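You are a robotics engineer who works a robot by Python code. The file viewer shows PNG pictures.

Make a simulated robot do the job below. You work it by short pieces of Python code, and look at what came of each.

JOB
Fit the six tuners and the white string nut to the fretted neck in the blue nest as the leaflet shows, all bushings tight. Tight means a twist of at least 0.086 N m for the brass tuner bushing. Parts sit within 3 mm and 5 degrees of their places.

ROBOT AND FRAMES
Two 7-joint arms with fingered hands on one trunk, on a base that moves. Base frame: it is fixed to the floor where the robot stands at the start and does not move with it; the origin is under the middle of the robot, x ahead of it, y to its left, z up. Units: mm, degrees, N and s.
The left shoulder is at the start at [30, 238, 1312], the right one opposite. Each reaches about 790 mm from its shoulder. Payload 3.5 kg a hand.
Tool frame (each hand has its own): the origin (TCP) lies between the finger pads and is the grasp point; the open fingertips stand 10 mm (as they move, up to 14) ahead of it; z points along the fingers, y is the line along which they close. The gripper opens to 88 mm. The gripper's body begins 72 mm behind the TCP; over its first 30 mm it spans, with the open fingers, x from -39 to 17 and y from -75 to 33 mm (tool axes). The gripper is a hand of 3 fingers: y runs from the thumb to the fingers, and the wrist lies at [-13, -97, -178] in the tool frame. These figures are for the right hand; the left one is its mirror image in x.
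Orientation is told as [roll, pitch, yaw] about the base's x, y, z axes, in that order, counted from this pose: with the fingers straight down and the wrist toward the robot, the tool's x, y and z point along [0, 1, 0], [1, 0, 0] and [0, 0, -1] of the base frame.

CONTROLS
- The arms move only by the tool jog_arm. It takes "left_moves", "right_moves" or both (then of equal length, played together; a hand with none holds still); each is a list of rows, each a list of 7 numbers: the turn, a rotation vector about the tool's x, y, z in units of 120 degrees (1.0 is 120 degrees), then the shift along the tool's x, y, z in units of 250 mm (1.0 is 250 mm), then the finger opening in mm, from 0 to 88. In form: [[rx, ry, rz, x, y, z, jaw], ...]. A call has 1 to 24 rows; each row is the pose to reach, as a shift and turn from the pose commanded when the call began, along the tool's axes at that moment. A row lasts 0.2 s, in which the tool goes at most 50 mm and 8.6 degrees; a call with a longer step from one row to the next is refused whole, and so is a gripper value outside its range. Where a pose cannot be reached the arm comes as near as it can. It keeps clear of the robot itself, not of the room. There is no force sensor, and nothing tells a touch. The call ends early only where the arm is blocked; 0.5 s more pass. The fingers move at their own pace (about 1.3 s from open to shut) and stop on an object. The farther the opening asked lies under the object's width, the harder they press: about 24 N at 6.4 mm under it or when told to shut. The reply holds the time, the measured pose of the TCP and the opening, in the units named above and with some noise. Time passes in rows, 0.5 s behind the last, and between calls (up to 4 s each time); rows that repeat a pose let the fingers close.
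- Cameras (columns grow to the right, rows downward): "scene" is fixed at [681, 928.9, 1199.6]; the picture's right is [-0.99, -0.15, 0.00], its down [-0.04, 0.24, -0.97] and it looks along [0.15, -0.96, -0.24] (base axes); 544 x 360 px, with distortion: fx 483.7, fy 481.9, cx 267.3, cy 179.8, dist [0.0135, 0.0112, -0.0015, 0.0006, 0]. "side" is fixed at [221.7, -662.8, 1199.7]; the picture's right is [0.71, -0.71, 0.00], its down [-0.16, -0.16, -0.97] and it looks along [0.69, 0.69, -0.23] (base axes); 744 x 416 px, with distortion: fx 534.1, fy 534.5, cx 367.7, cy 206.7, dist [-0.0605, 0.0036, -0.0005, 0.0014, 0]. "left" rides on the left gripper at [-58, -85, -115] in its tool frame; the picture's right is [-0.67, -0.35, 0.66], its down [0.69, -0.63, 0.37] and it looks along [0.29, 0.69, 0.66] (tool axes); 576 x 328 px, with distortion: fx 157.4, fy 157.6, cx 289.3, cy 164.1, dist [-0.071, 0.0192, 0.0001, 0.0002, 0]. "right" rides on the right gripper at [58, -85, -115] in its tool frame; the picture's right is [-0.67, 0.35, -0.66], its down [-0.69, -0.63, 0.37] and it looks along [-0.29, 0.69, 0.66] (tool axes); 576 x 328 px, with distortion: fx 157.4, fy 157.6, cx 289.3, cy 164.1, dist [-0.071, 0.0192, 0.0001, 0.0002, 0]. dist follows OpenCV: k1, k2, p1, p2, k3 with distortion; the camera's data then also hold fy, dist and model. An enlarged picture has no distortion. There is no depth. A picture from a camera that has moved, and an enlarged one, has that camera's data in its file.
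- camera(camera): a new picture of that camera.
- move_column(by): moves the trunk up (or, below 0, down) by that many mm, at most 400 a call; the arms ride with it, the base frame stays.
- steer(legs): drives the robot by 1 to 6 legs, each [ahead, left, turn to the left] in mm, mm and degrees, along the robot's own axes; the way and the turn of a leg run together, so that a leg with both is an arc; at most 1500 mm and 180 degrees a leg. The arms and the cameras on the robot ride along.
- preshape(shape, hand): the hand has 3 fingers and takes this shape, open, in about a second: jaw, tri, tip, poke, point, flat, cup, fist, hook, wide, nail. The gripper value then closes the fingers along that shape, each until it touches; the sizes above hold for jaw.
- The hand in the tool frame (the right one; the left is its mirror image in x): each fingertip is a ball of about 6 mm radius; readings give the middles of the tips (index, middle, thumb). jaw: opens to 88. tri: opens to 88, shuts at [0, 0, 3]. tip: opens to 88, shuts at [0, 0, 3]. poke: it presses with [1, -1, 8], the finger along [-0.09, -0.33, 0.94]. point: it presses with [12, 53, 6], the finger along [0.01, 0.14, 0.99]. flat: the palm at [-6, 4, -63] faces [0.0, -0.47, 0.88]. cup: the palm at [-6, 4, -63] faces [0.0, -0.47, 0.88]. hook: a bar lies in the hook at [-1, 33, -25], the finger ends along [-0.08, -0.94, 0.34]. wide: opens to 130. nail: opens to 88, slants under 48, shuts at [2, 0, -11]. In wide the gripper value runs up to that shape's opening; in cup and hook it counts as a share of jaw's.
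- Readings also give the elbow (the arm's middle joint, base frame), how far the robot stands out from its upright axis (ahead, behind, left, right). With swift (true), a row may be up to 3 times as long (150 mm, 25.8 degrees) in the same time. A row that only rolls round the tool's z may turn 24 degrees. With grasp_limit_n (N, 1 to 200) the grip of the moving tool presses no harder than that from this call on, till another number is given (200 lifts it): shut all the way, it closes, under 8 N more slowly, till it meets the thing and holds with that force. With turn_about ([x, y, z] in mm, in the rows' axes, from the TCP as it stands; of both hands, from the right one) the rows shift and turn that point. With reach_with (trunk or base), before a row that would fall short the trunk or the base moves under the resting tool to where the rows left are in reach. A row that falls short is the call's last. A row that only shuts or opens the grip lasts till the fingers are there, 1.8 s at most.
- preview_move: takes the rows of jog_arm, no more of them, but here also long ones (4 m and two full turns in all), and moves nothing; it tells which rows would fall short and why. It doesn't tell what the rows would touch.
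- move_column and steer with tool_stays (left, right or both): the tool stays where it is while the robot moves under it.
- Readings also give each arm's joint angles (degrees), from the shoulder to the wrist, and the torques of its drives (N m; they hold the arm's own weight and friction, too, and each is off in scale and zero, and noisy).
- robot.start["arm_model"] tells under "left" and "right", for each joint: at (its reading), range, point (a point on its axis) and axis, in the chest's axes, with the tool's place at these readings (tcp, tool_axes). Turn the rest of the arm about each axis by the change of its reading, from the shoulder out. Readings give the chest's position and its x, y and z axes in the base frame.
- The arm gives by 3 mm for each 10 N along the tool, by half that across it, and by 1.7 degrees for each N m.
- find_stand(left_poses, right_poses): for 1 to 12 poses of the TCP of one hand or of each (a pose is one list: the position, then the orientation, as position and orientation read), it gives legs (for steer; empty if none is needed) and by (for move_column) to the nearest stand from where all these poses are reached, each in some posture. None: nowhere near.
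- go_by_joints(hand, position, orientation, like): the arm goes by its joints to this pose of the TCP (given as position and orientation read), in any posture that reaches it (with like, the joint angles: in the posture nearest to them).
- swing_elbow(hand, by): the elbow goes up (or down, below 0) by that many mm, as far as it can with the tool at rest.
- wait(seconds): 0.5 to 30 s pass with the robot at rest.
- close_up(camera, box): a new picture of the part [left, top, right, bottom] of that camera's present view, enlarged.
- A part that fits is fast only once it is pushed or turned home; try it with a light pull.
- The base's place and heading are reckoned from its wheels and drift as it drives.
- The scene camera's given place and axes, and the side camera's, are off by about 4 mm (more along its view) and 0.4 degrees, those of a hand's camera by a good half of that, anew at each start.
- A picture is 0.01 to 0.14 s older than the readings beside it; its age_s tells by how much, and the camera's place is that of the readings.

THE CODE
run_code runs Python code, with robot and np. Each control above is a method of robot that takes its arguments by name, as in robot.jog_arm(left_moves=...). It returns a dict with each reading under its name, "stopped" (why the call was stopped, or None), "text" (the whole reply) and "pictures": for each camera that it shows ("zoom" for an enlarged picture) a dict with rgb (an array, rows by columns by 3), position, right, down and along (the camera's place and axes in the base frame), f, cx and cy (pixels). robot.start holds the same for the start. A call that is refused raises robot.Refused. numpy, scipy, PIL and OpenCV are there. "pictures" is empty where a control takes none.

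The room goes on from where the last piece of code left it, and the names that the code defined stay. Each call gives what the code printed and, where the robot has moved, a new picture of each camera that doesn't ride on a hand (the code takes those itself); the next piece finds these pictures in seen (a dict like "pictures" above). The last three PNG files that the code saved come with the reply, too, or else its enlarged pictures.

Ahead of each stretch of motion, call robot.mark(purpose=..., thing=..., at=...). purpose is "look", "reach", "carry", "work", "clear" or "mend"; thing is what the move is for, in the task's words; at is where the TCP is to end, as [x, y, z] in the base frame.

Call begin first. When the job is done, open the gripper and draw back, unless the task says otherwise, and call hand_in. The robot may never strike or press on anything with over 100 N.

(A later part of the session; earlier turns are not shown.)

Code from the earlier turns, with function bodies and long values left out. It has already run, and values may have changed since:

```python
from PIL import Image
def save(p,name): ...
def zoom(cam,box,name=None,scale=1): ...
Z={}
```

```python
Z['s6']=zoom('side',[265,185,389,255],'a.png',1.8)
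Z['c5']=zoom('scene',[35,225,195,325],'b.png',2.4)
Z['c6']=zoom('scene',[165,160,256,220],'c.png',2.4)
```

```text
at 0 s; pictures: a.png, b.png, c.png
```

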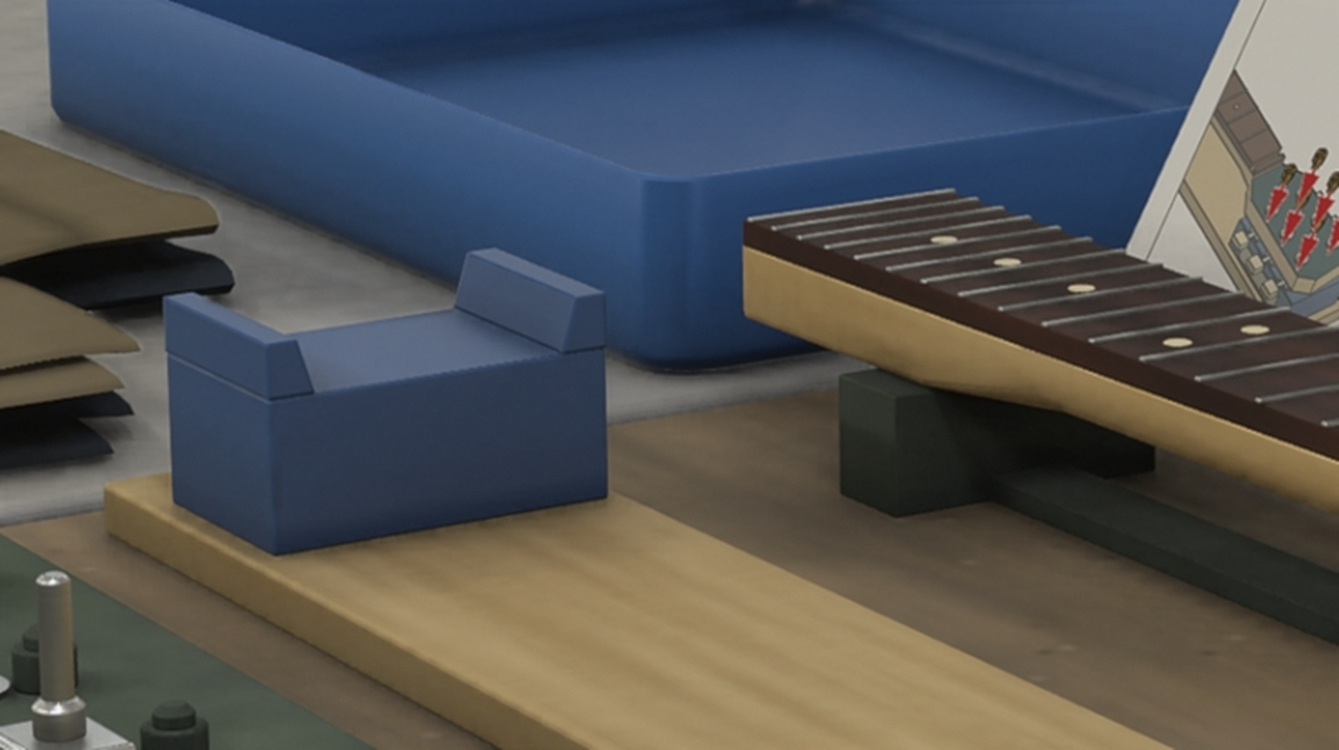

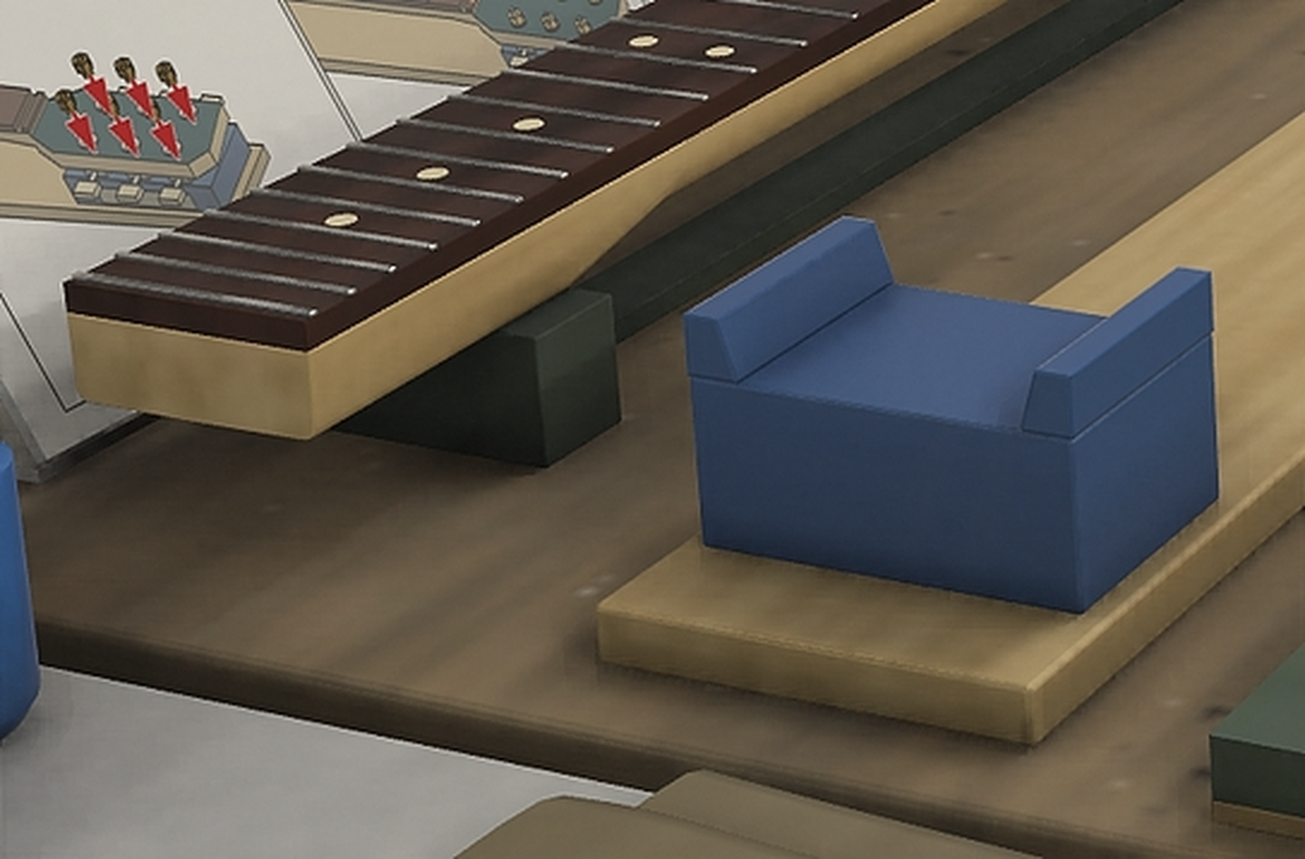

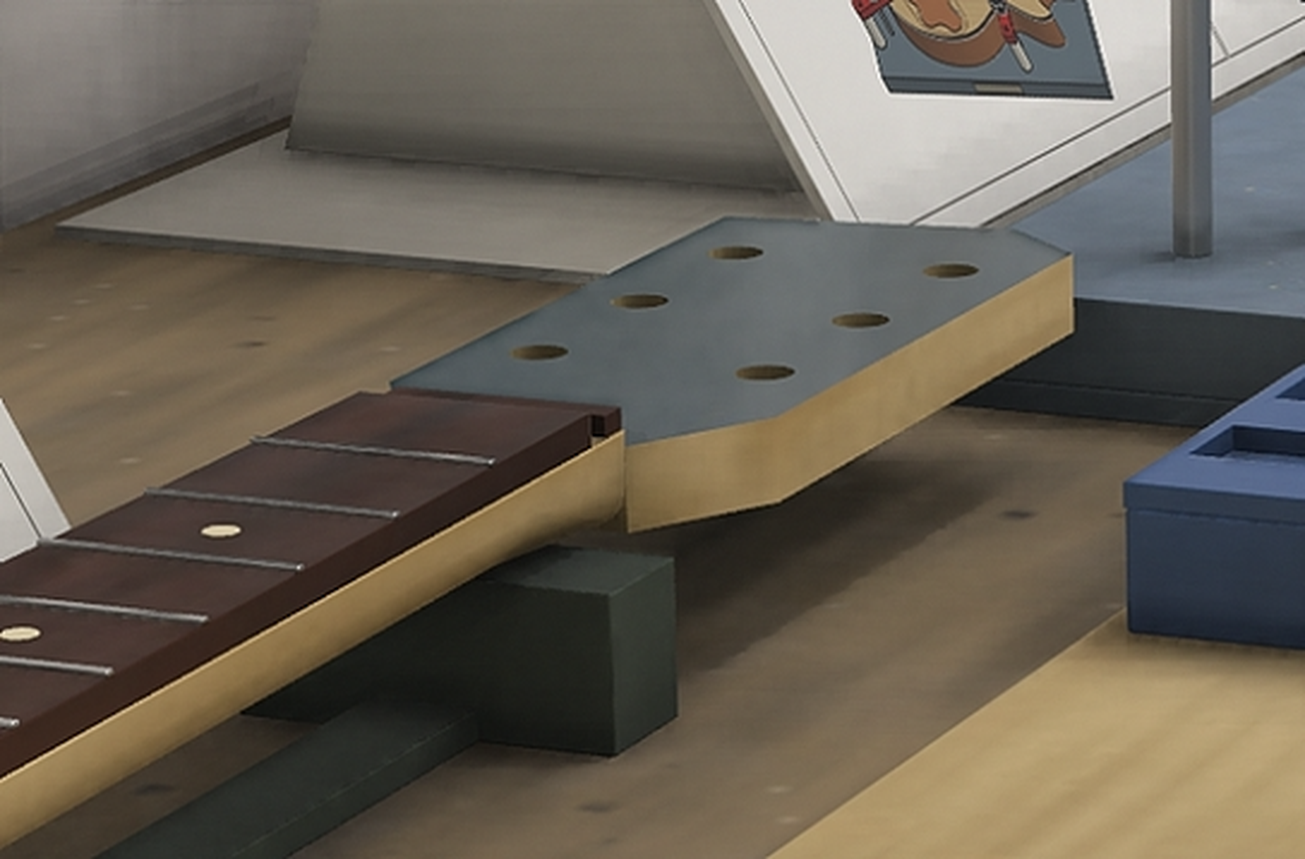

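```python
from scipy.spatial.transform import Rotation as Rot
from scipy.optimize import least_squares
np.set_printoptions(precision=2,suppress=True,linewidth=160)
def ray(p,u,v,s=1):
    u=(u+0.5)/s-0.5; v=(v+0.5)/s-0.5
    d=np.array(p['along'])+np.array(p['right'])*(u-p['cx'])/p['f']+np.array(p['down'])*(v-p['cy'])/p['f']
    return np.array(p['position'],float), d/np.linalg.norm(d)
def tri(rays):
    A=np.zeros((3,3));b=np.zeros(3)
    for o,d in rays:
        M=np.eye(3)-np.outer(d,d);A+=M;b+=M@o
    x=np.linalg.solve(A,b)
    return x,[np.linalg.norm(np.cross(x-o,d)) for o,d in rays]
SC={k:(1.8 if k[0]=='s' else 2.4) for k in Z}
obs={
'T2':[('s1',862,148),('c2',561,217)],
'T3':[('s2',236,148),('c3',941,390)],
'T4':[('s2',460,239),('c3',950,290)],
'T5':[('s2',626,64),('c3',495,346)],
'T6':[('s3',513,35),('c3',729,114)],
'T1':[('s6',53,578),('c1',644,40)],
'W1':[('s1',499,130),('c1',508,575)],
'W2':[('s1',773,257),('c1',760,158)],
'W3':[('s2',371,170),('c2',756,200)],
'W4':[('s2',341,279),('c2',1010,130)],
'W5':[('s2',869,642),('c3',896,399)],
'W6':[('s3',340,508),('c3',1065,322)],
'B1':[('s1',322,128),('c1',821,578)],
'B2':[('s1',421,196),('c1',991,348)],
'B3':[('s1',530,272),('c1',1137,153)],
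'B4':[('s1',647,355),('c2',857,524)],
'B5':[('s1',778,446),('c2',980,361)],
'B6':[('s1',920,546),('c2',1090,214)],
'N1':[('s4',131,193),('c4',741,453)],
'N2':[('s4',511,92),('c4',310,411)],
'N3':[('s4',806,523),('c4',990,256)],
'N4':[('s4',1204,391),('c4',600,223)],
'H1':[('s5',407,295),('c6',765,372)],
'H2':[('s5',601,369),('c6',860,320)],
'H3':[('s5',810,447),('c6',950,270)],
'H4':[('s5',594,245),('c6',539,352)],
'H5':[('s5',790,315),('c6',639,300)],
'H6':[('s5',1000,388),('c6',736,252)],
'heelTopNear':[('s6',744,222),('c5',308,320)],
'heelBotNear':[('s6',745,316),('c5',311,439)],
'R1':[('s6',165,297),('c5',1072,377)],
'R2':[('s6',266,344),('c5',1212,270)],
'R3':[('s6',605,293),('c5',842,215)],
'R4':[('s6',497,248),('c5',685,314)],
'Rb1':[('s6',174,503),('c5',1083,613)],
'Rb2':[('s6',276,554),('c5',1218,501)],
'mat1':[('s1',126,149),('c1',977,853)],
'board1':[('s6',105,487),('c5',1032,686)],
'nutA':[('s3',526,617),('c3',1166,196)],
'nutB':[('s3',768,497),('c3',918,186)],
}
P0={}
for k,v in obs.items():
    x,e=tri([ray(Z[a],u,w,SC[a]) for a,u,w in v]); P0[k]=x
    print(k,x,np.round(e[0],2))
```

```text
T2 [781.5  162.44 907.15] 4.09
T3 [694.97 -20.45 907.19] 3.53
T4 [695.16 -72.06 907.17] 3.39
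T5 [760.02 -32.29 907.02] 3.5
T6 [ 734.07 -170.1   907.21] 3.14
T1 [821.27 224.39 883.34] 1.62
W1 [812.44 339.12 866.72] 4.51
W2 [803.76 226.64 866.8 ] 4.27
W3 [769.4   43.78 866.89] 3.78
W4 [735.53   8.39 867.02] 3.59
W5 [ 704.51 -146.    867.19] 3.25
W6 [ 677.95 -194.83  867.12] 3.18
B1 [775.74 345.4  873.17] 4.24
B2 [764.73 288.55 873.65] 4.14
B3 [753.82 231.56 873.69] 3.98
B4 [742.59 174.47 874.  ] 4.02
B5 [731.81 117.69 873.91] 3.76
B6 [720.74  60.88 874.09] 3.69
N1 [ 830.56 -147.77  887.94] 3.26
N2 [ 905.42 -161.65  887.93] 3.31
N3 [ 804.41 -285.28  888.01] 2.94
N4 [ 878.81 -299.31  887.87] 2.91
H1 [ 978.61 -206.24  892.54] 3.27
H2 [ 971.15 -245.56  892.4 ] 3.25
H3 [ 963.63 -284.9   892.5 ] 3.18
H4 [1021.85 -214.45  892.33] 3.27
H5 [1014.46 -253.84  892.32] 3.33
H6 [1006.68 -293.2   892.43] 3.07
heelTopNear [1070.58  305.64  901.56] 4.6
heelBotNear [1071.62  306.89  878.58] 4.46
R1 [918.46 319.38 907.45] 4.23
R2 [909.08 270.92 907.78] 4.38
R3 [987.89 256.41 907.71] 4.55
R4 [997.14 304.72 907.6 ] 4.27
Rb1 [918.69 318.67 861.85] 4.54
Rb2 [909.87 271.17 861.73] 3.92
mat1 [752.77 384.36 864.98] 4.15
board1 [918.53 343.57 860.71] 4.89
nutA [ 661.46 -243.1   876.58] 3.07
nutB [ 704.39 -242.82  876.52] 3.09
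at 0 s; pictures: none, as the robot has not moved
```

```python
r=robot.camera(camera='left'); pl=r['pictures']['left']; Image.fromarray(pl['rgb']).resize((1152,656),Image.LANCZOS).save('a.png')
print({k:v for k,v in pl.items() if k!='rgb'})
r=robot.camera(camera='right'); pr=r['pictures']['right']; Image.fromarray(pr['rgb']).resize((1152,656),Image.LANCZOS).save('b.png')
zoom('scene',[370,0,544,115],'c.png',2)
print(r.keys())
print(robot.find_stand(left_poses=[[775,345,875,0,0,-11],[855,-223,910,0,0,-11],[855,-223,910,0,0,-90],[855,-223,910,0,0,45],[1040,0,900,0,0,-11],[683,-243,875,0,0,-90]])['text'])
print(robot.find_stand(right_poses=[[775,345,875,0,0,30],[855,-223,910,0,0,-11],[855,-223,910,0,0,90],[855,-223,910,0,0,-45],[1040,0,900,0,0,-11],[683,-243,875,0,0,90]])['text'])
```

```text
{'position': array([ 425.5,  172.7, 1302.1]), 'right': array([-0.35, -0.67, -0.66]), 'down': array([-0.63,  0.69, -0.37]), 'along': array([ 0.69,  0.29, -0.66]), 'f': 157.4, 'cx': 289.3, 'cy': 164.1, 'fy': 157.6, 'dist': array([-0.07,  0.02,  0.  ,  0.  ,  0.  ]), 'model': 'radial', 'age_s': 0.076}
dict_keys(['stopped', 'text', 'taken', 'pictures'])
legs: [[450.0, -150.0, 0.0]]
by: -100.0
legs: [[450.0, 150.0, 0.0], [0.0, 0.0, 15.0]]
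by: 0.0
at 0 s; pictures: scene, side, a.png, b.png, c.png
```

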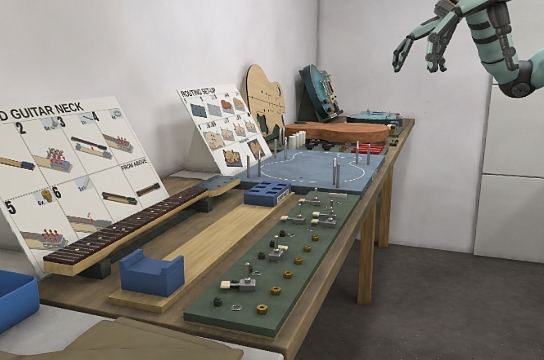

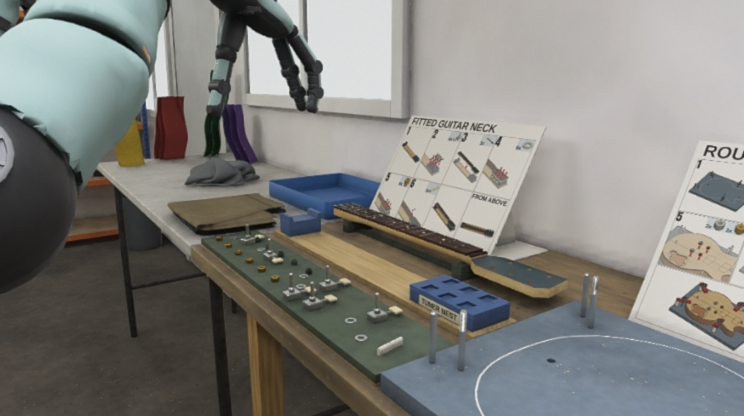

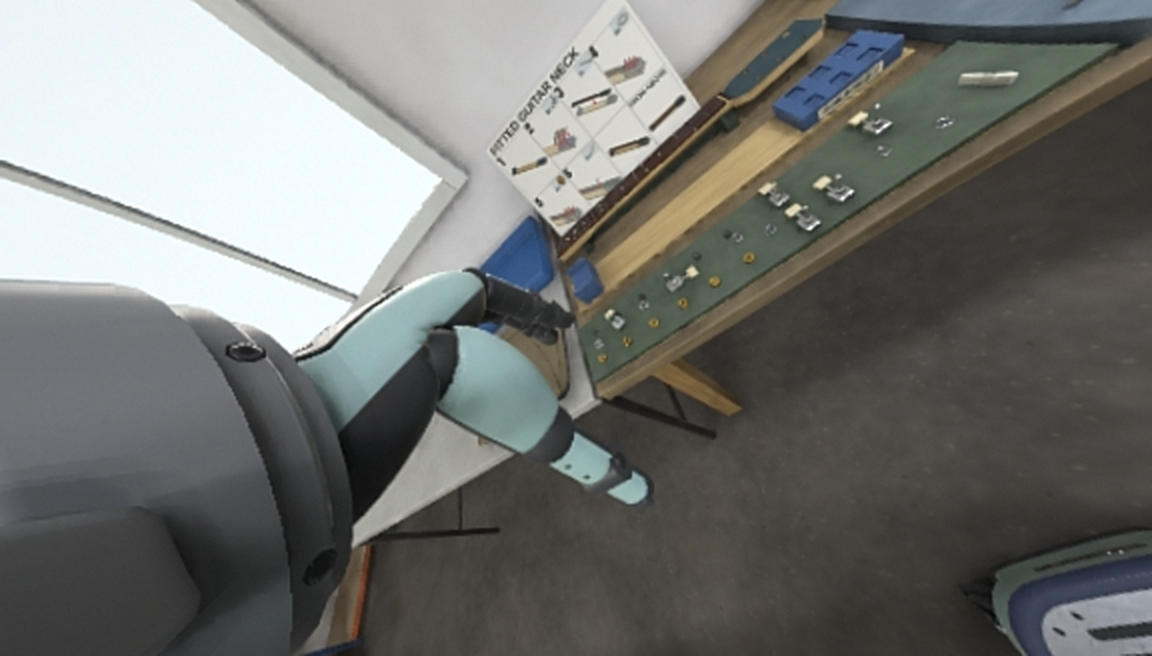

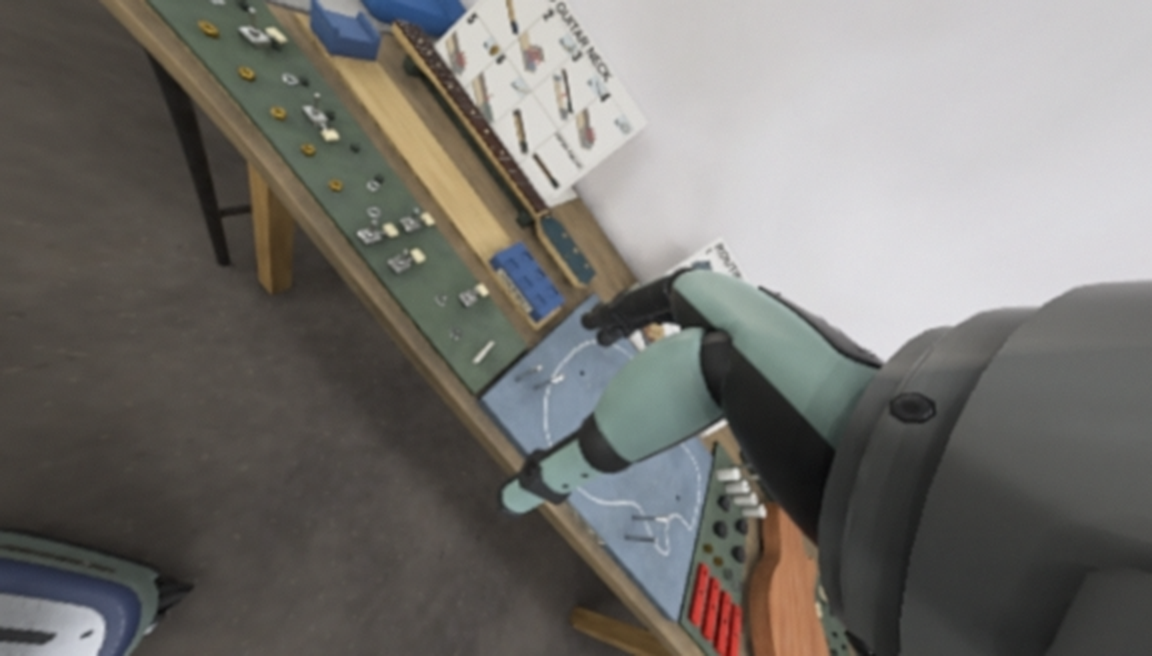

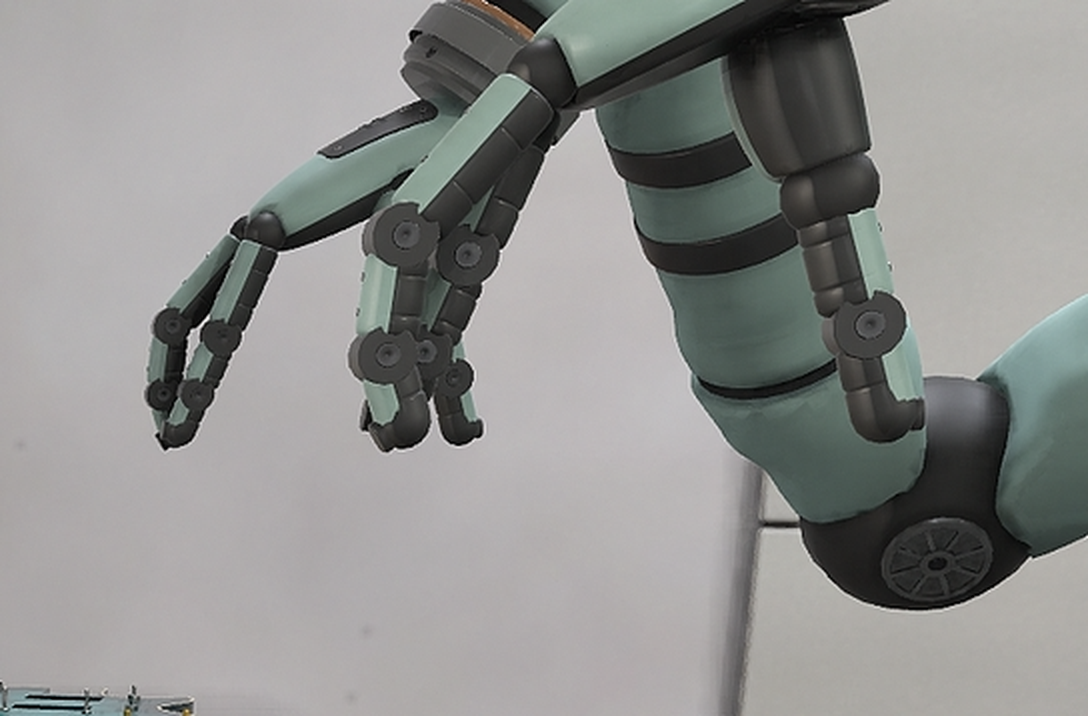

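```python
AM=robot.start['arm_model']
R0=np.array([[0,1,0],[1,0,0],[0,0,-1]],float).T
def ori2R(o): return Rot.from_euler('xyz',o,degrees=True).as_matrix()@R0
def R2ori(R): return Rot.from_matrix(R@R0.T).as_euler('xyz',degrees=True)
def rod(a,t):
    K=np.array([[0,-a[2],a[1]],[a[2],0,-a[0]],[-a[1],a[0],0]])
    return np.eye(3)+np.sin(t)*K+(1-np.cos(t))*K@K
for h in AM:
    m=AM[h]; m['A']=np.array(m['axis'])/np.linalg.norm(m['axis'],axis=1)[:,None]; m['P']=np.array(m['point'])
def fk(h,q,full=False):
    m=AM[h]; R=np.eye(3); t=np.zeros(3); pts=[];ax=[]
    for i in range(7):
        pts.append(R@m['P'][i]+t); ax.append(R@m['A'][i])
        Ri=rod(m['A'][i],np.radians(q[i]-m['at'][i])); ti=m['P'][i]-Ri@m['P'][i]
        t=R@ti+t; R=R@Ri
    p=R@np.array(m['tcp'])+t; Rt=R@np.array(m['tool_axes']).T
    return (p,Rt,np.array(pts),np.array(ax)) if full else (p,Rt)
def ik(h,p,R,q0,it=60,marg=4):
    m=AM[h]; rg=np.array(m['range']); lo=rg[:,0]+marg; hi=rg[:,1]-marg; q=np.array(q0,float)
    mid=(lo+hi)/2; half=(hi-lo)/2
    for k in range(it):
        pp,RR,pts,ax=fk(h,q,True)
        e=np.r_[p-pp,200*Rot.from_matrix(R@RR.T).as_rotvec()]
        J=np.array([np.r_[np.cross(ax[i],pp-pts[i]),200*ax[i]] for i in range(7)]).T
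        z=(q-mid)/half
        w=1/(1+20*np.abs(z)**12)
        Jw=J*w
        Ji=Jw.T@np.linalg.inv(Jw@J.T+100*np.eye(6))
        dq=Ji@e+(np.eye(7)-Ji@J)@(-0.15*z**7)*(k<it-10)
        n=np.abs(dq).max()
        if n>0.3: dq*=0.3/n
        q=np.clip(q+np.degrees(dq),lo,hi)
        if np.linalg.norm(e)<0.3 and k>12: break
    return q,np.linalg.norm(e)
TA=-10.77
RT=Rot.from_euler('z',TA,degrees=True).as_matrix()
def toT(p): return RT.T@np.array(p,float)
def fromT(p): return RT@np.array(p,float)
for k,v in P0.items(): print(k,toT(v))
def yawrange(h,pT,stand,chestz,y0):
    c=np.array([stand[0]-17,stand[1],chestz]); Rs=Rot.from_euler('z',stand[2],degrees=True).as_matrix()
    p=Rs.T@(np.array(pT)-c)
    q,e=ik(h,p,Rs.T@ori2R([0,0,y0]),AM[h]['at'],150)
    if e>2: return None
    out=[]
    for s in(-1,1):
        y=y0;qq=q
        while abs(y-y0)<270:
            q2,e=ik(h,p,Rs.T@ori2R([0,0,y+s*10]),qq,40)
            if e>2: break
            y+=s*10;qq=q2
        out.append(y)
    return out
for stand in [(380,200,0),(380,280,0),(420,240,0)]:
  for cz in (1305,1205):
    print(stand,cz,[yawrange('right',p,stand,cz,y0) for p,y0 in [((860,-20,915),0),((903,-100,915),0),((697,484,870),70),((687,110,875),30),((716,-111,870),0),((1022,60,895),0)]],yawrange('left',(1022,400,895),stand,cz,0))
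```

```text
T2 [737.38 305.62 907.15]
T3 [686.55 109.78 907.19]
T4 [696.39  59.11 907.17]
T5 [752.66 110.3  907.02]
T6 [752.93 -29.93 907.21]
T1 [764.87 373.91 883.34]
W1 [734.76 484.96 866.72]
W2 [747.25 372.84 866.8 ]
W3 [747.67 186.79 866.89]
W4 [721.01 145.69 867.02]
W5 [719.38 -11.78 867.19]
W6 [702.42 -64.71 867.12]
B1 [697.53 484.27 873.17]
B2 [697.34 426.37 873.65]
B3 [697.27 368.35 873.69]
B4 [696.9  310.16 874.  ]
B5 [696.92 252.36 873.91]
B6 [696.66 194.48 874.09]
N1 [843.54  10.04 887.94]
N2 [919.68  10.4  887.93]
N3 [ 843.55 -129.93  888.01]
N4 [ 919.26 -129.81  887.87]
H1 [999.91 -19.74 892.54]
H2 [999.93 -59.76 892.4 ]
H3 [999.89 -99.81 892.5 ]
H4 [1043.92  -19.72  892.33]
H5 [1044.03  -59.8   892.32]
H6 [1043.74  -99.92  892.43]
heelTopNear [994.61 500.31 901.56]
heelBotNear [995.39 501.74 878.58]
R1 [842.6  485.39 907.45]
R2 [842.44 436.03 907.78]
R3 [922.58 436.5  907.71]
R4 [922.63 485.68 907.6 ]
Rb1 [842.96 484.73 861.85]
Rb2 [843.18 436.42 861.73]
mat1 [667.69 518.26 864.98]
board1 [838.15 509.16 860.71]
nutA [ 695.23 -115.21  876.58]
nutB [ 737.36 -106.91  876.52]
(380, 200, 0) 1305 [[-120, 270], [-130, 100], None, [-80, 300], [-130, 270], [-30, 40]] [-40, 40]
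(380, 200, 0) 1205 [[-100, 270], [-140, 140], [40, 110], [-60, 300], [-110, 270], [-60, 60]] [-60, 70]
(380, 280, 0) 1305 [[-150, 260], [-130, 80], [0, 130], [-100, 300], [-190, 270], [-50, 30]] [-30, 30]
(380, 280, 0) 1205 [[-150, 270], [-140, 110], [-10, 150], [-80, 300], [-140, 270], [-70, 60]] [-60, 50]
(420, 240, 0) 1305 [[-120, 270], [-150, 130], [30, 120], [-90, 300], [-140, 270], [-70, 60]] [-60, 60]
(420, 240, 0) 1205 [[-100, 270], [-160, 270], [20, 140], None, [-120, 270], [-90, 80]] [-80, 80]
at 0 s; pictures: none, as the robot has not moved
```

```python
Z['l1']=zoom('left',[370,5,470,62],'a.png',2.2)
Z['r1']=zoom('right',[200,110,300,167],'b.png',2.2)
Z['r2']=zoom('right',[150,80,250,137],'c.png',2.2)
for k in ('l1','r1','r2'): SC[k]=2.2; print({a:b for a,b in Z[k].items() if a!='rgb'},Z[k]['rgb'].shape)
```

```text
{'position': array([ 425.5,  172.7, 1302.1]), 'right': array([-0.35, -0.67, -0.66]), 'down': array([-0.63,  0.69, -0.37]), 'along': array([ 0.69,  0.29, -0.66]), 'f': 808.6, 'cx': -424.3, 'cy': 873.0, 'age_s': 0.076} (326, 576, 3)
{'position': array([ 422.3, -180.2, 1295. ]), 'right': array([ 0.35, -0.67,  0.66]), 'down': array([-0.63, -0.69, -0.36]), 'along': array([ 0.69, -0.29, -0.66]), 'f': 875.8, 'cx': 513.9, 'cy': 309.9, 'age_s': 0.07} (326, 576, 3)
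{'position': array([ 422.3, -180.2, 1295. ]), 'right': array([ 0.35, -0.67,  0.66]), 'down': array([-0.63, -0.69, -0.36]), 'along': array([ 0.69, -0.29, -0.66]), 'f': 829.4, 'cx': 782.0, 'cy': 469.7, 'age_s': 0.07} (326, 576, 3)
at 0 s; pictures: a.png, b.png, c.png
```

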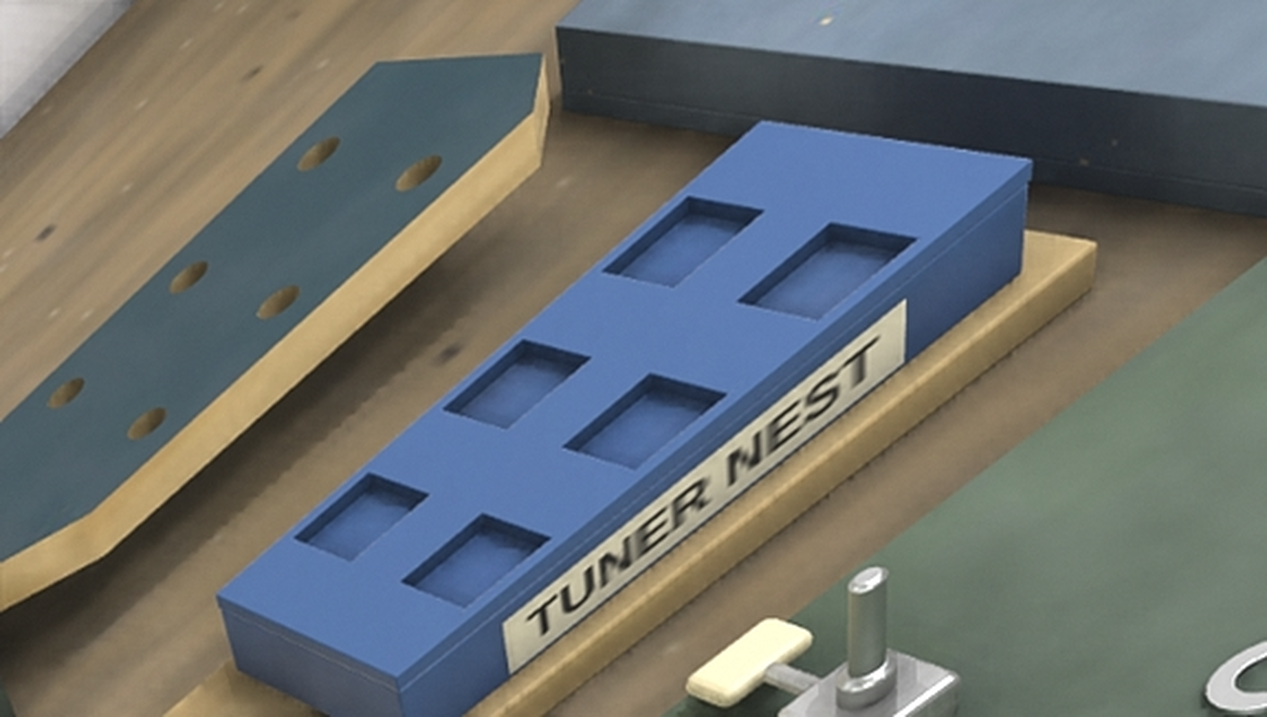

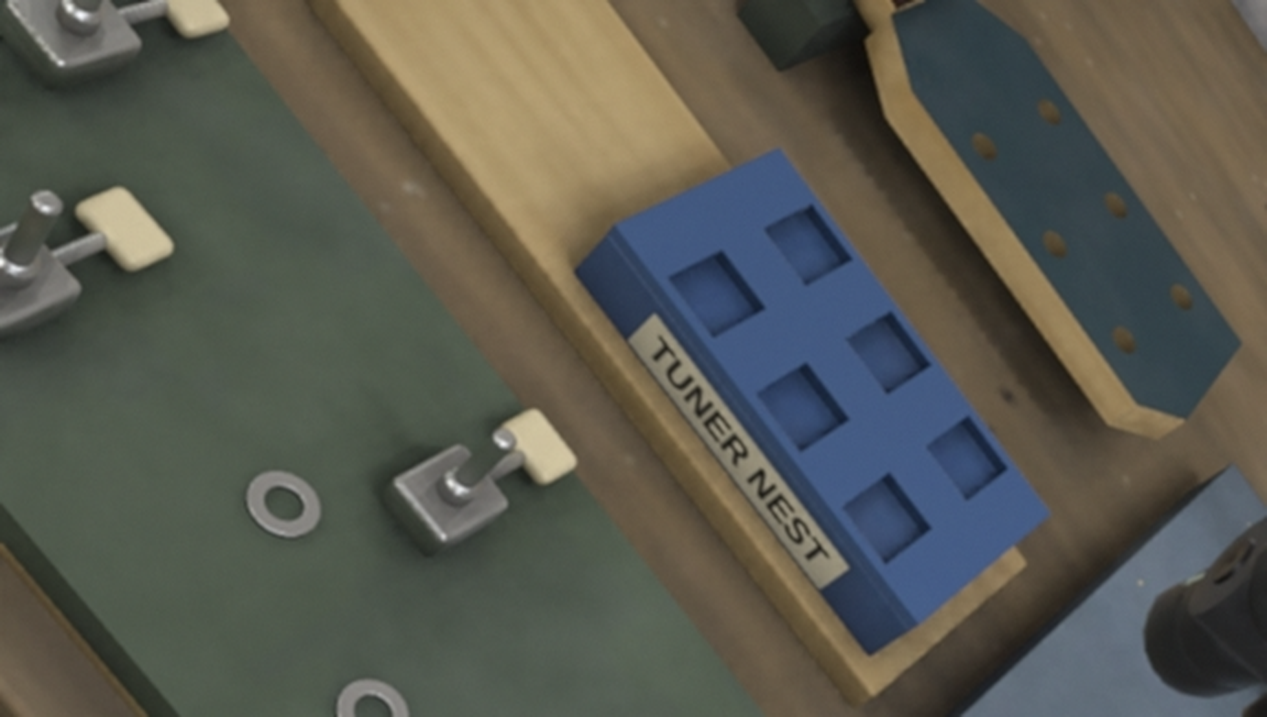

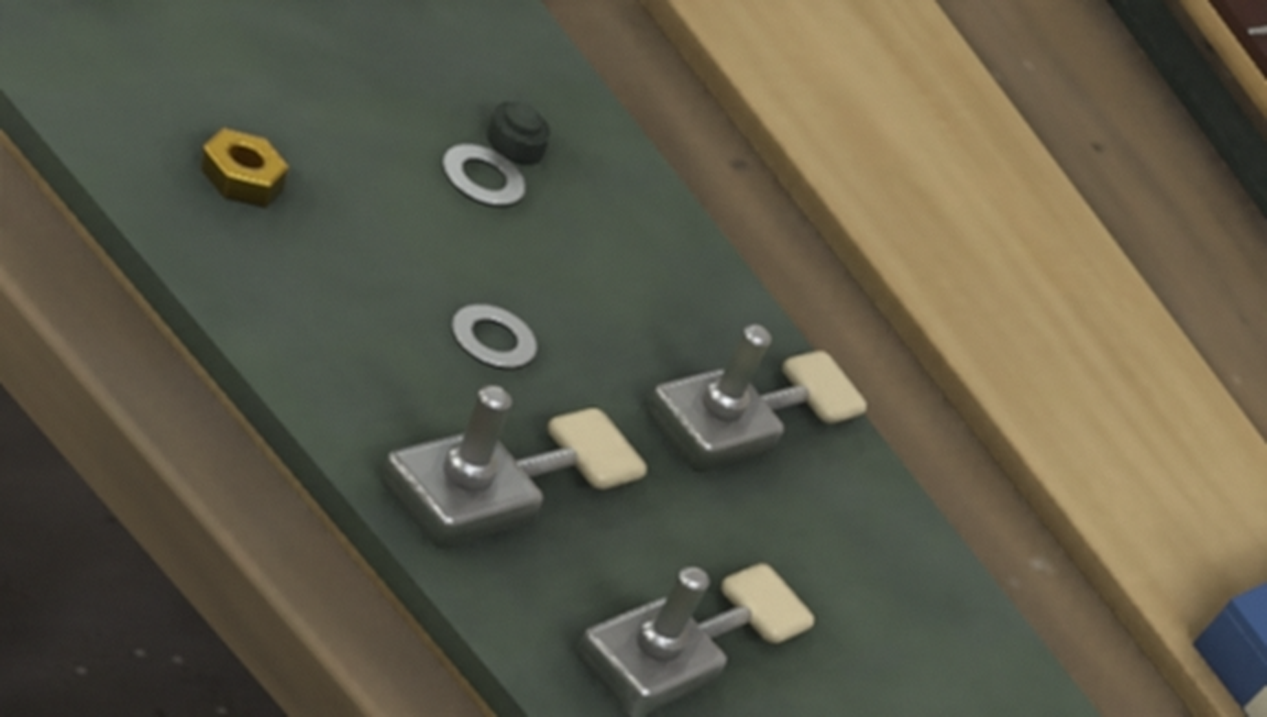

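```python
Z['l2']=zoom('left',[280,128,380,185],'a.png',2.2)
Z['l3']=zoom('left',[350,75,450,132],'b.png',2.2)
Z['r3']=zoom('right',[90,2,200,64],'c.png',2.2)
for k in ('l2','l3','r3'): SC[k]=2.2
```

```text
at 0 s; pictures: a.png, b.png, c.png
```

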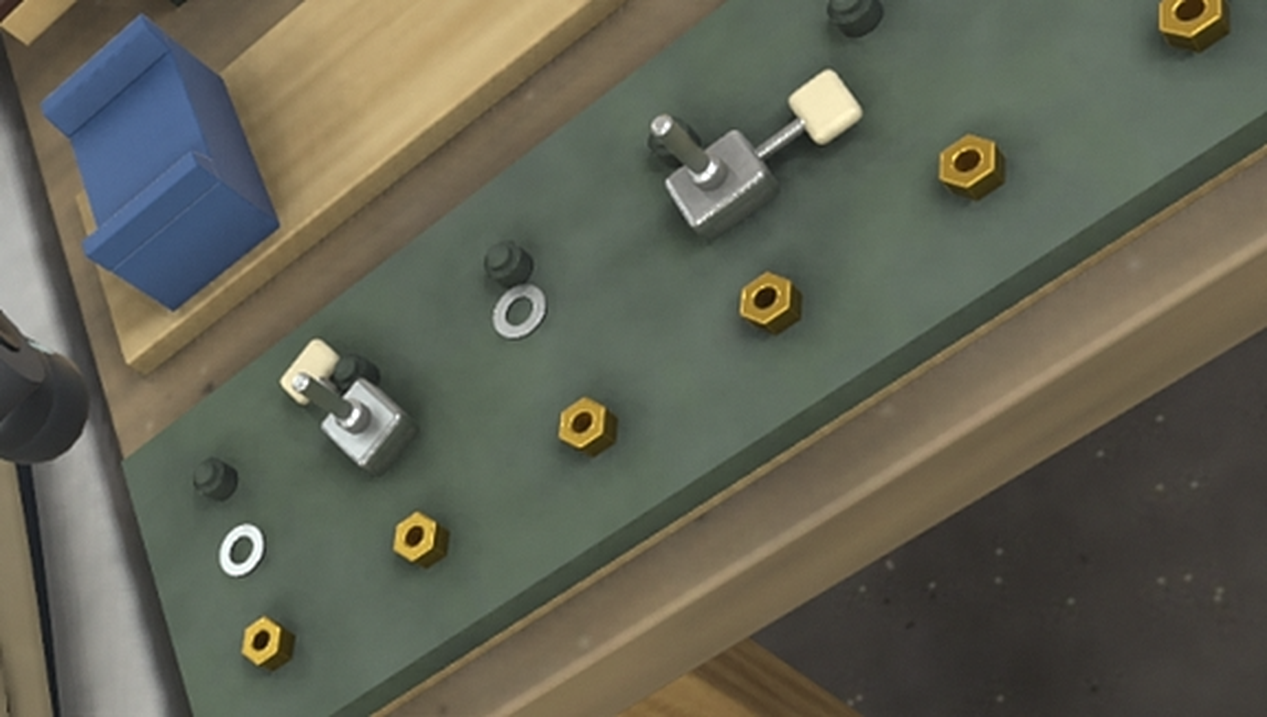

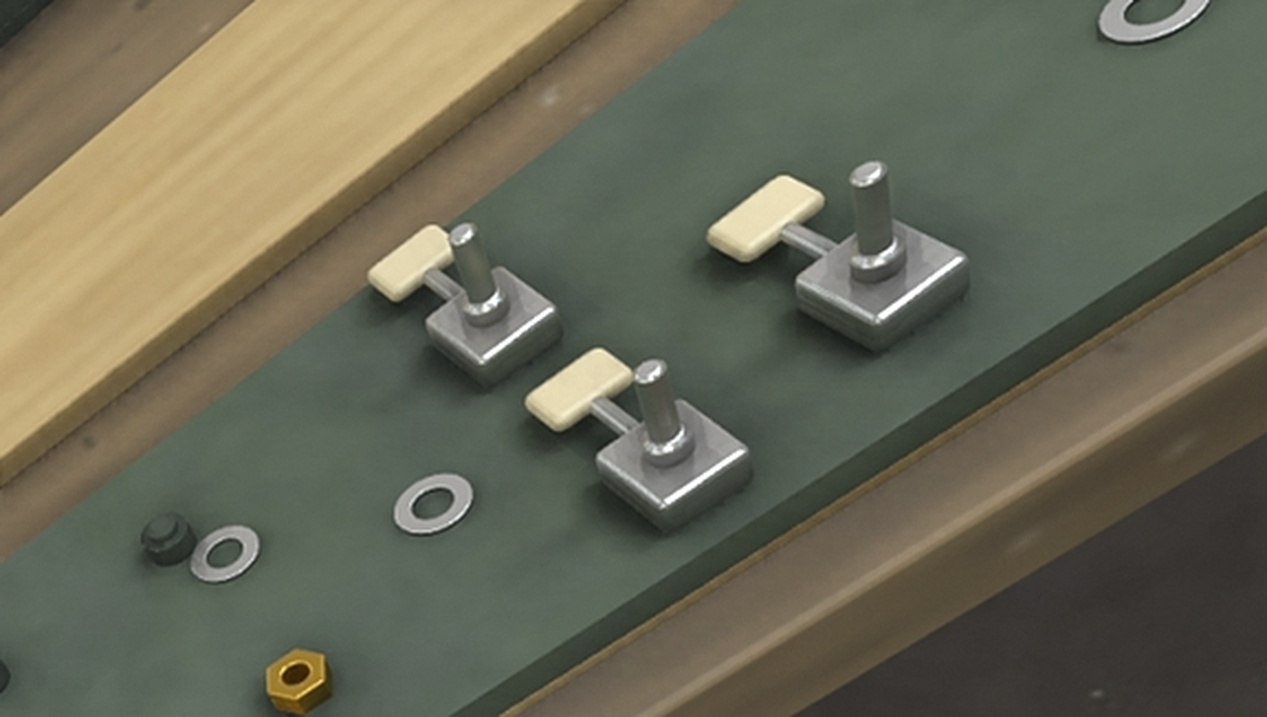

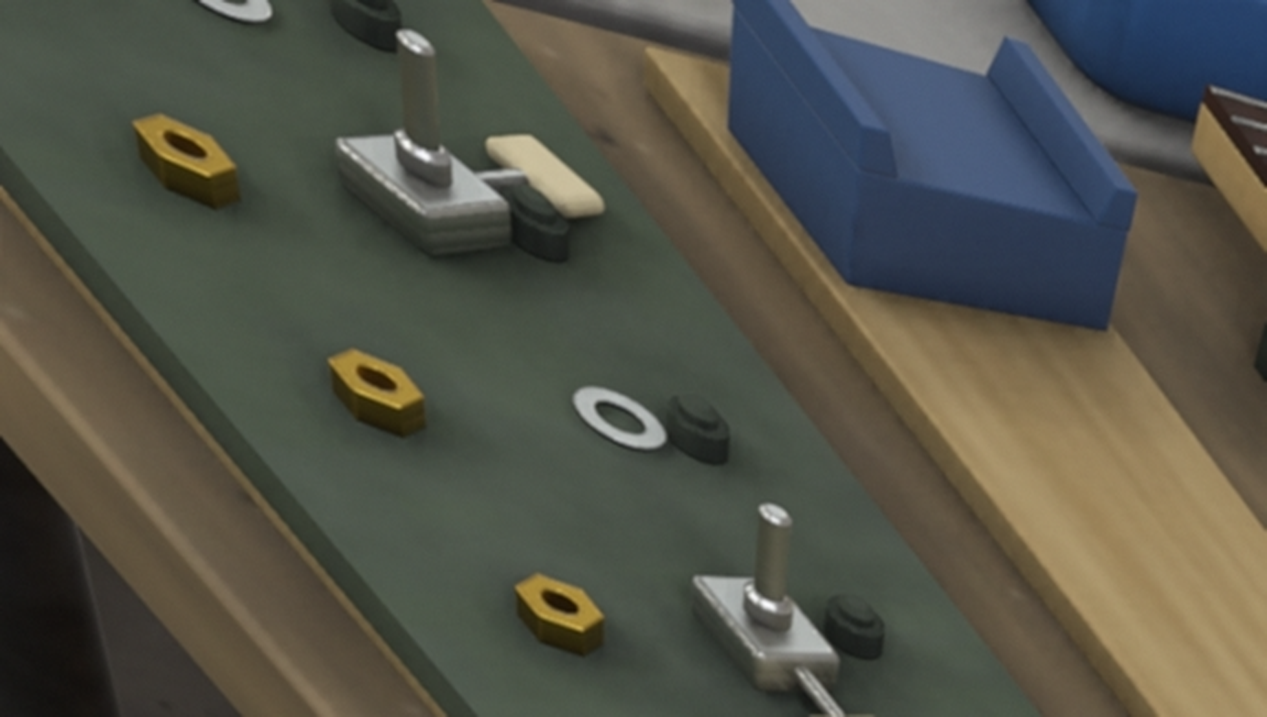

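```python
obs['T1']=[('c1',644,40)]; obs['T2'].append(('s6',53,578))
add={'l1':dict(N1=(400,681),N2=(218,597),N3=(1031,160),N4=(760,121),H1=(147,423),H2=(277,302),H3=(418,173),H4=(66,392),H5=(188,277),H6=(318,154),T6=(869,576)),
'r1':dict(N1=(614,225),N2=(779,149),N3=(921,622),N4=(1050,513),H1=(985,146),H2=(1055,243),H3=(1124,339),H4=(1049,110),H5=(1115,204),H6=(1182,296),W5=(284,504),T6=(504,438),T4=(46,203)),
'r2':dict(B6=(246,157),W3=(484,174),W4=(495,335),T3=(494,398),T5=(757,335),T4=(693,578)),
'l2':dict(B1=(261,640),B2=(414,536),B3=(582,422),B4=(765,298),B5=(967,161),W1=(241,549),W2=(519,310),T1=(300,382),T2=(662,125),Rb1=(173,309),Rb2=(278,228),R3=(138,14),R4=(41,105),R1=(83,251)),
'l3':dict(B6=(296,673),W3=(225,553),W4=(433,503),T3=(651,370),T4=(869,172),T5=(463,233)),
'r3':dict(B2=(186,146),B3=(376,377),B4=(560,601),W2=(619,417),T1=(414,41),T2=(774,513),Rb1=(729,129),Rb2=(847,284),R3=(1137,194),R2=(862,124))}
for a,d in add.items():
    for k,(u,v) in d.items(): obs[k].append((a,u,v))
camof={'s':'side','c':'scene','l':'left','r':'right'}
cams=['side','scene','left','right']
def camR(p):
    R=np.array([p['right'],p['down'],p['along']],float).T
    U,_,Vt=np.linalg.svd(R); return U@Vt
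def unscale(p,u,v,s):
    h,w=p['rgb'].shape[:2]
    return (u+0.5)/(int(w*s)/w)-0.5,(v+0.5)/(int(h*s)/h)-0.5
def projC(p,corr,X):
    R=camR(p); o=np.array(p['position'],float)+R@corr[3:]; R=R@Rot.from_rotvec(np.radians(corr[:3])).as_matrix()
    c=(np.atleast_2d(X)-o)@R
    return np.c_[p['cx']+p['f']*c[:,0]/c[:,2],p['cy']+p['f']*c[:,1]/c[:,2]]
keys=list(obs)
groups=[['T%d'%i for i in range(1,7)],['W%d'%i for i in range(1,7)],['B%d'%i for i in range(1,7)],['N1','N2','N3','N4'],['R1','R2','R3','R4'],['nutA','nutB']]
def res(x,split=False):
    C=x[:24].reshape(4,6); X=x[24:].reshape(-1,3); r=[];lab=[]
    for i,k in enumerate(keys):
        for a,u,v in obs[k]:
            r+=list((projC(Z[a],C[cams.index(camof[a[0]])],X[i])[0]-unscale(Z[a],u,v,SC[a]))/0.6); lab+=[(k,a)]*2
    if split: return r,lab
    for j in range(4):
        s=(0.4,4) if j<2 else (0.25,2.3)
        r+=list(C[j,:3]/s[0]*1.5)+list(C[j,3:]/s[1]*np.array([1.5,1.5,0.8]))
    for g in groups:
        z=np.array([X[keys.index(k),2] for k in g]); r+=list((z-z.mean())/0.1)
    D=lambda a,b:np.linalg.norm(X[keys.index(a)]-X[keys.index(b)])
    for a,b,d in [('N1','N3',140),('N2','N4',140),('H1','H3',80),('H4','H6',80),('B1','B6',290)]: r.append((D(a,b)-d)/0.15)
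    return np.array(r)
x0=np.r_[np.zeros(24),np.array([P0[k] for k in keys]).ravel()]
sol=least_squares(res,x0,loss='soft_l1')
CC={c:sol.x[6*i:6*i+6] for i,c in enumerate(cams)}; print(CC)
P1={k:sol.x[24+3*i:27+3*i] for i,k in enumerate(keys)}
r,lab=res(sol.x,True); print(np.std(r),[(l,round(e,1)) for l,e in zip(lab,r) if abs(e)>2])
d=P1['B1']-P1['B6']; print(np.degrees(np.arctan2(-d[0],d[1]))); d=P1['N1']+P1['N2']-P1['N3']-P1['N4']; print(np.degrees(np.arctan2(-d[0],d[1])))
for k in keys: print(k,P1[k],toT(P1[k]))
```

```text
{'side': array([ 0.19,  0.2 ,  0.02, -1.71, -0.26, -1.87]), 'scene': array([0.1 , 0.06, 0.03, 3.36, 3.36, 0.95]), 'left': array([-0.07,  0.09,  0.01, -0.35, -0.89, -1.85]), 'right': array([ 0.01, -0.09,  0.06,  0.  , -0.64,  4.07])}
0.641859118065031 [(('B1', 'c1'), np.float64(-2.2)), (('N1', 'l1'), np.float64(-2.6)), (('R1', 'l2'), np.float64(3.3)), (('R3', 'r3'), np.float64(-2.1))]
-11.046511244740584
-10.95713640216709
T2 [779.89 161.74 908.17] [735.93 304.63 908.17]
T3 [692.95 -21.   908.13] [684.67 108.86 908.13]
T4 [692.97 -72.8  908.12] [694.37  57.98 908.12]
T5 [757.79 -33.63 908.12] [750.73 108.57 908.12]
T6 [ 731.54 -171.39  908.19] [750.68 -31.67 908.19]
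T1 [806.61 281.32 908.18] [739.83 427.09 908.18]
W1 [811.41 338.6  868.14] [733.84 484.26 868.14]
W2 [802.42 226.01 868.13] [746.05 371.97 868.13]
W3 [767.66  43.11 868.1 ] [746.08 185.8  868.1 ]
W4 [733.82   8.   868.11] [719.4  144.98 868.11]
W5 [ 702.29 -146.67  868.12] [717.32 -12.85 868.12]
W6 [ 675.54 -195.41  868.08] [700.15 -65.73 868.08]
B1 [774.69 345.34 874.86] [696.51 484.02 874.86]
B2 [763.62 288.43 874.95] [696.27 426.05 874.95]
B3 [752.54 231.68 874.97] [695.99 368.23 874.97]
B4 [741.29 174.61 875.03] [695.6  310.06 875.03]
B5 [730.32 117.65 874.98] [695.47 252.05 874.98]
B6 [719.11  60.66 875.01] [695.11 193.97 875.01]
N1 [ 827.89 -149.5   889.11] [841.24   7.83 889.11]
N2 [ 902.59 -163.9   889.13] [917.32   7.65 889.13]
N3 [ 801.5  -286.93  889.15] [ 841.   -132.1   889.15]
N4 [ 875.77 -301.28  889.14] [ 916.65 -132.32  889.14]
H1 [ 975.65 -208.77  893.9 ] [997.47 -22.78 893.9 ]
H2 [ 968.12 -247.98  893.75] [997.41 -62.7  893.75]
H3 [ 960.39 -287.3   893.81] [ 997.16 -102.77  893.81]
H4 [1018.82 -217.16  893.79] [1041.46  -22.95  893.79]
H5 [1011.31 -256.42  893.65] [1041.42  -62.93  893.65]
H6 [1003.5  -295.69  893.81] [1041.07 -102.97  893.81]
heelTopNear [1069.23  302.67  902.93] [993.84 497.14 902.93]
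heelBotNear [1070.27  304.08  879.99] [994.59 498.72 879.99]
R1 [917.09 317.23 908.9 ] [841.65 483.02 908.9 ]
R2 [907.52 268.82 908.94] [841.3  433.67 908.94]
R3 [986.28 253.75 908.9 ] [921.49 433.59 908.9 ]
R4 [995.63 302.05 908.89] [921.65 482.78 908.89]
Rb1 [917.36 316.88 863.26] [841.99 482.72 863.26]
Rb2 [908.41 269.42 863.01] [842.06 434.43 863.01]
mat1 [751.93 385.13 866.57] [666.72 518.86 866.57]
board1 [917.19 342.03 862.1 ] [837.12 507.4  862.1 ]
nutA [ 658.91 -243.68  877.42] [ 692.84 -116.26  877.42]
nutB [ 701.76 -243.73  877.44] [ 734.95 -108.3   877.44]
at 0 s; pictures: none, as the robot has not moved
```

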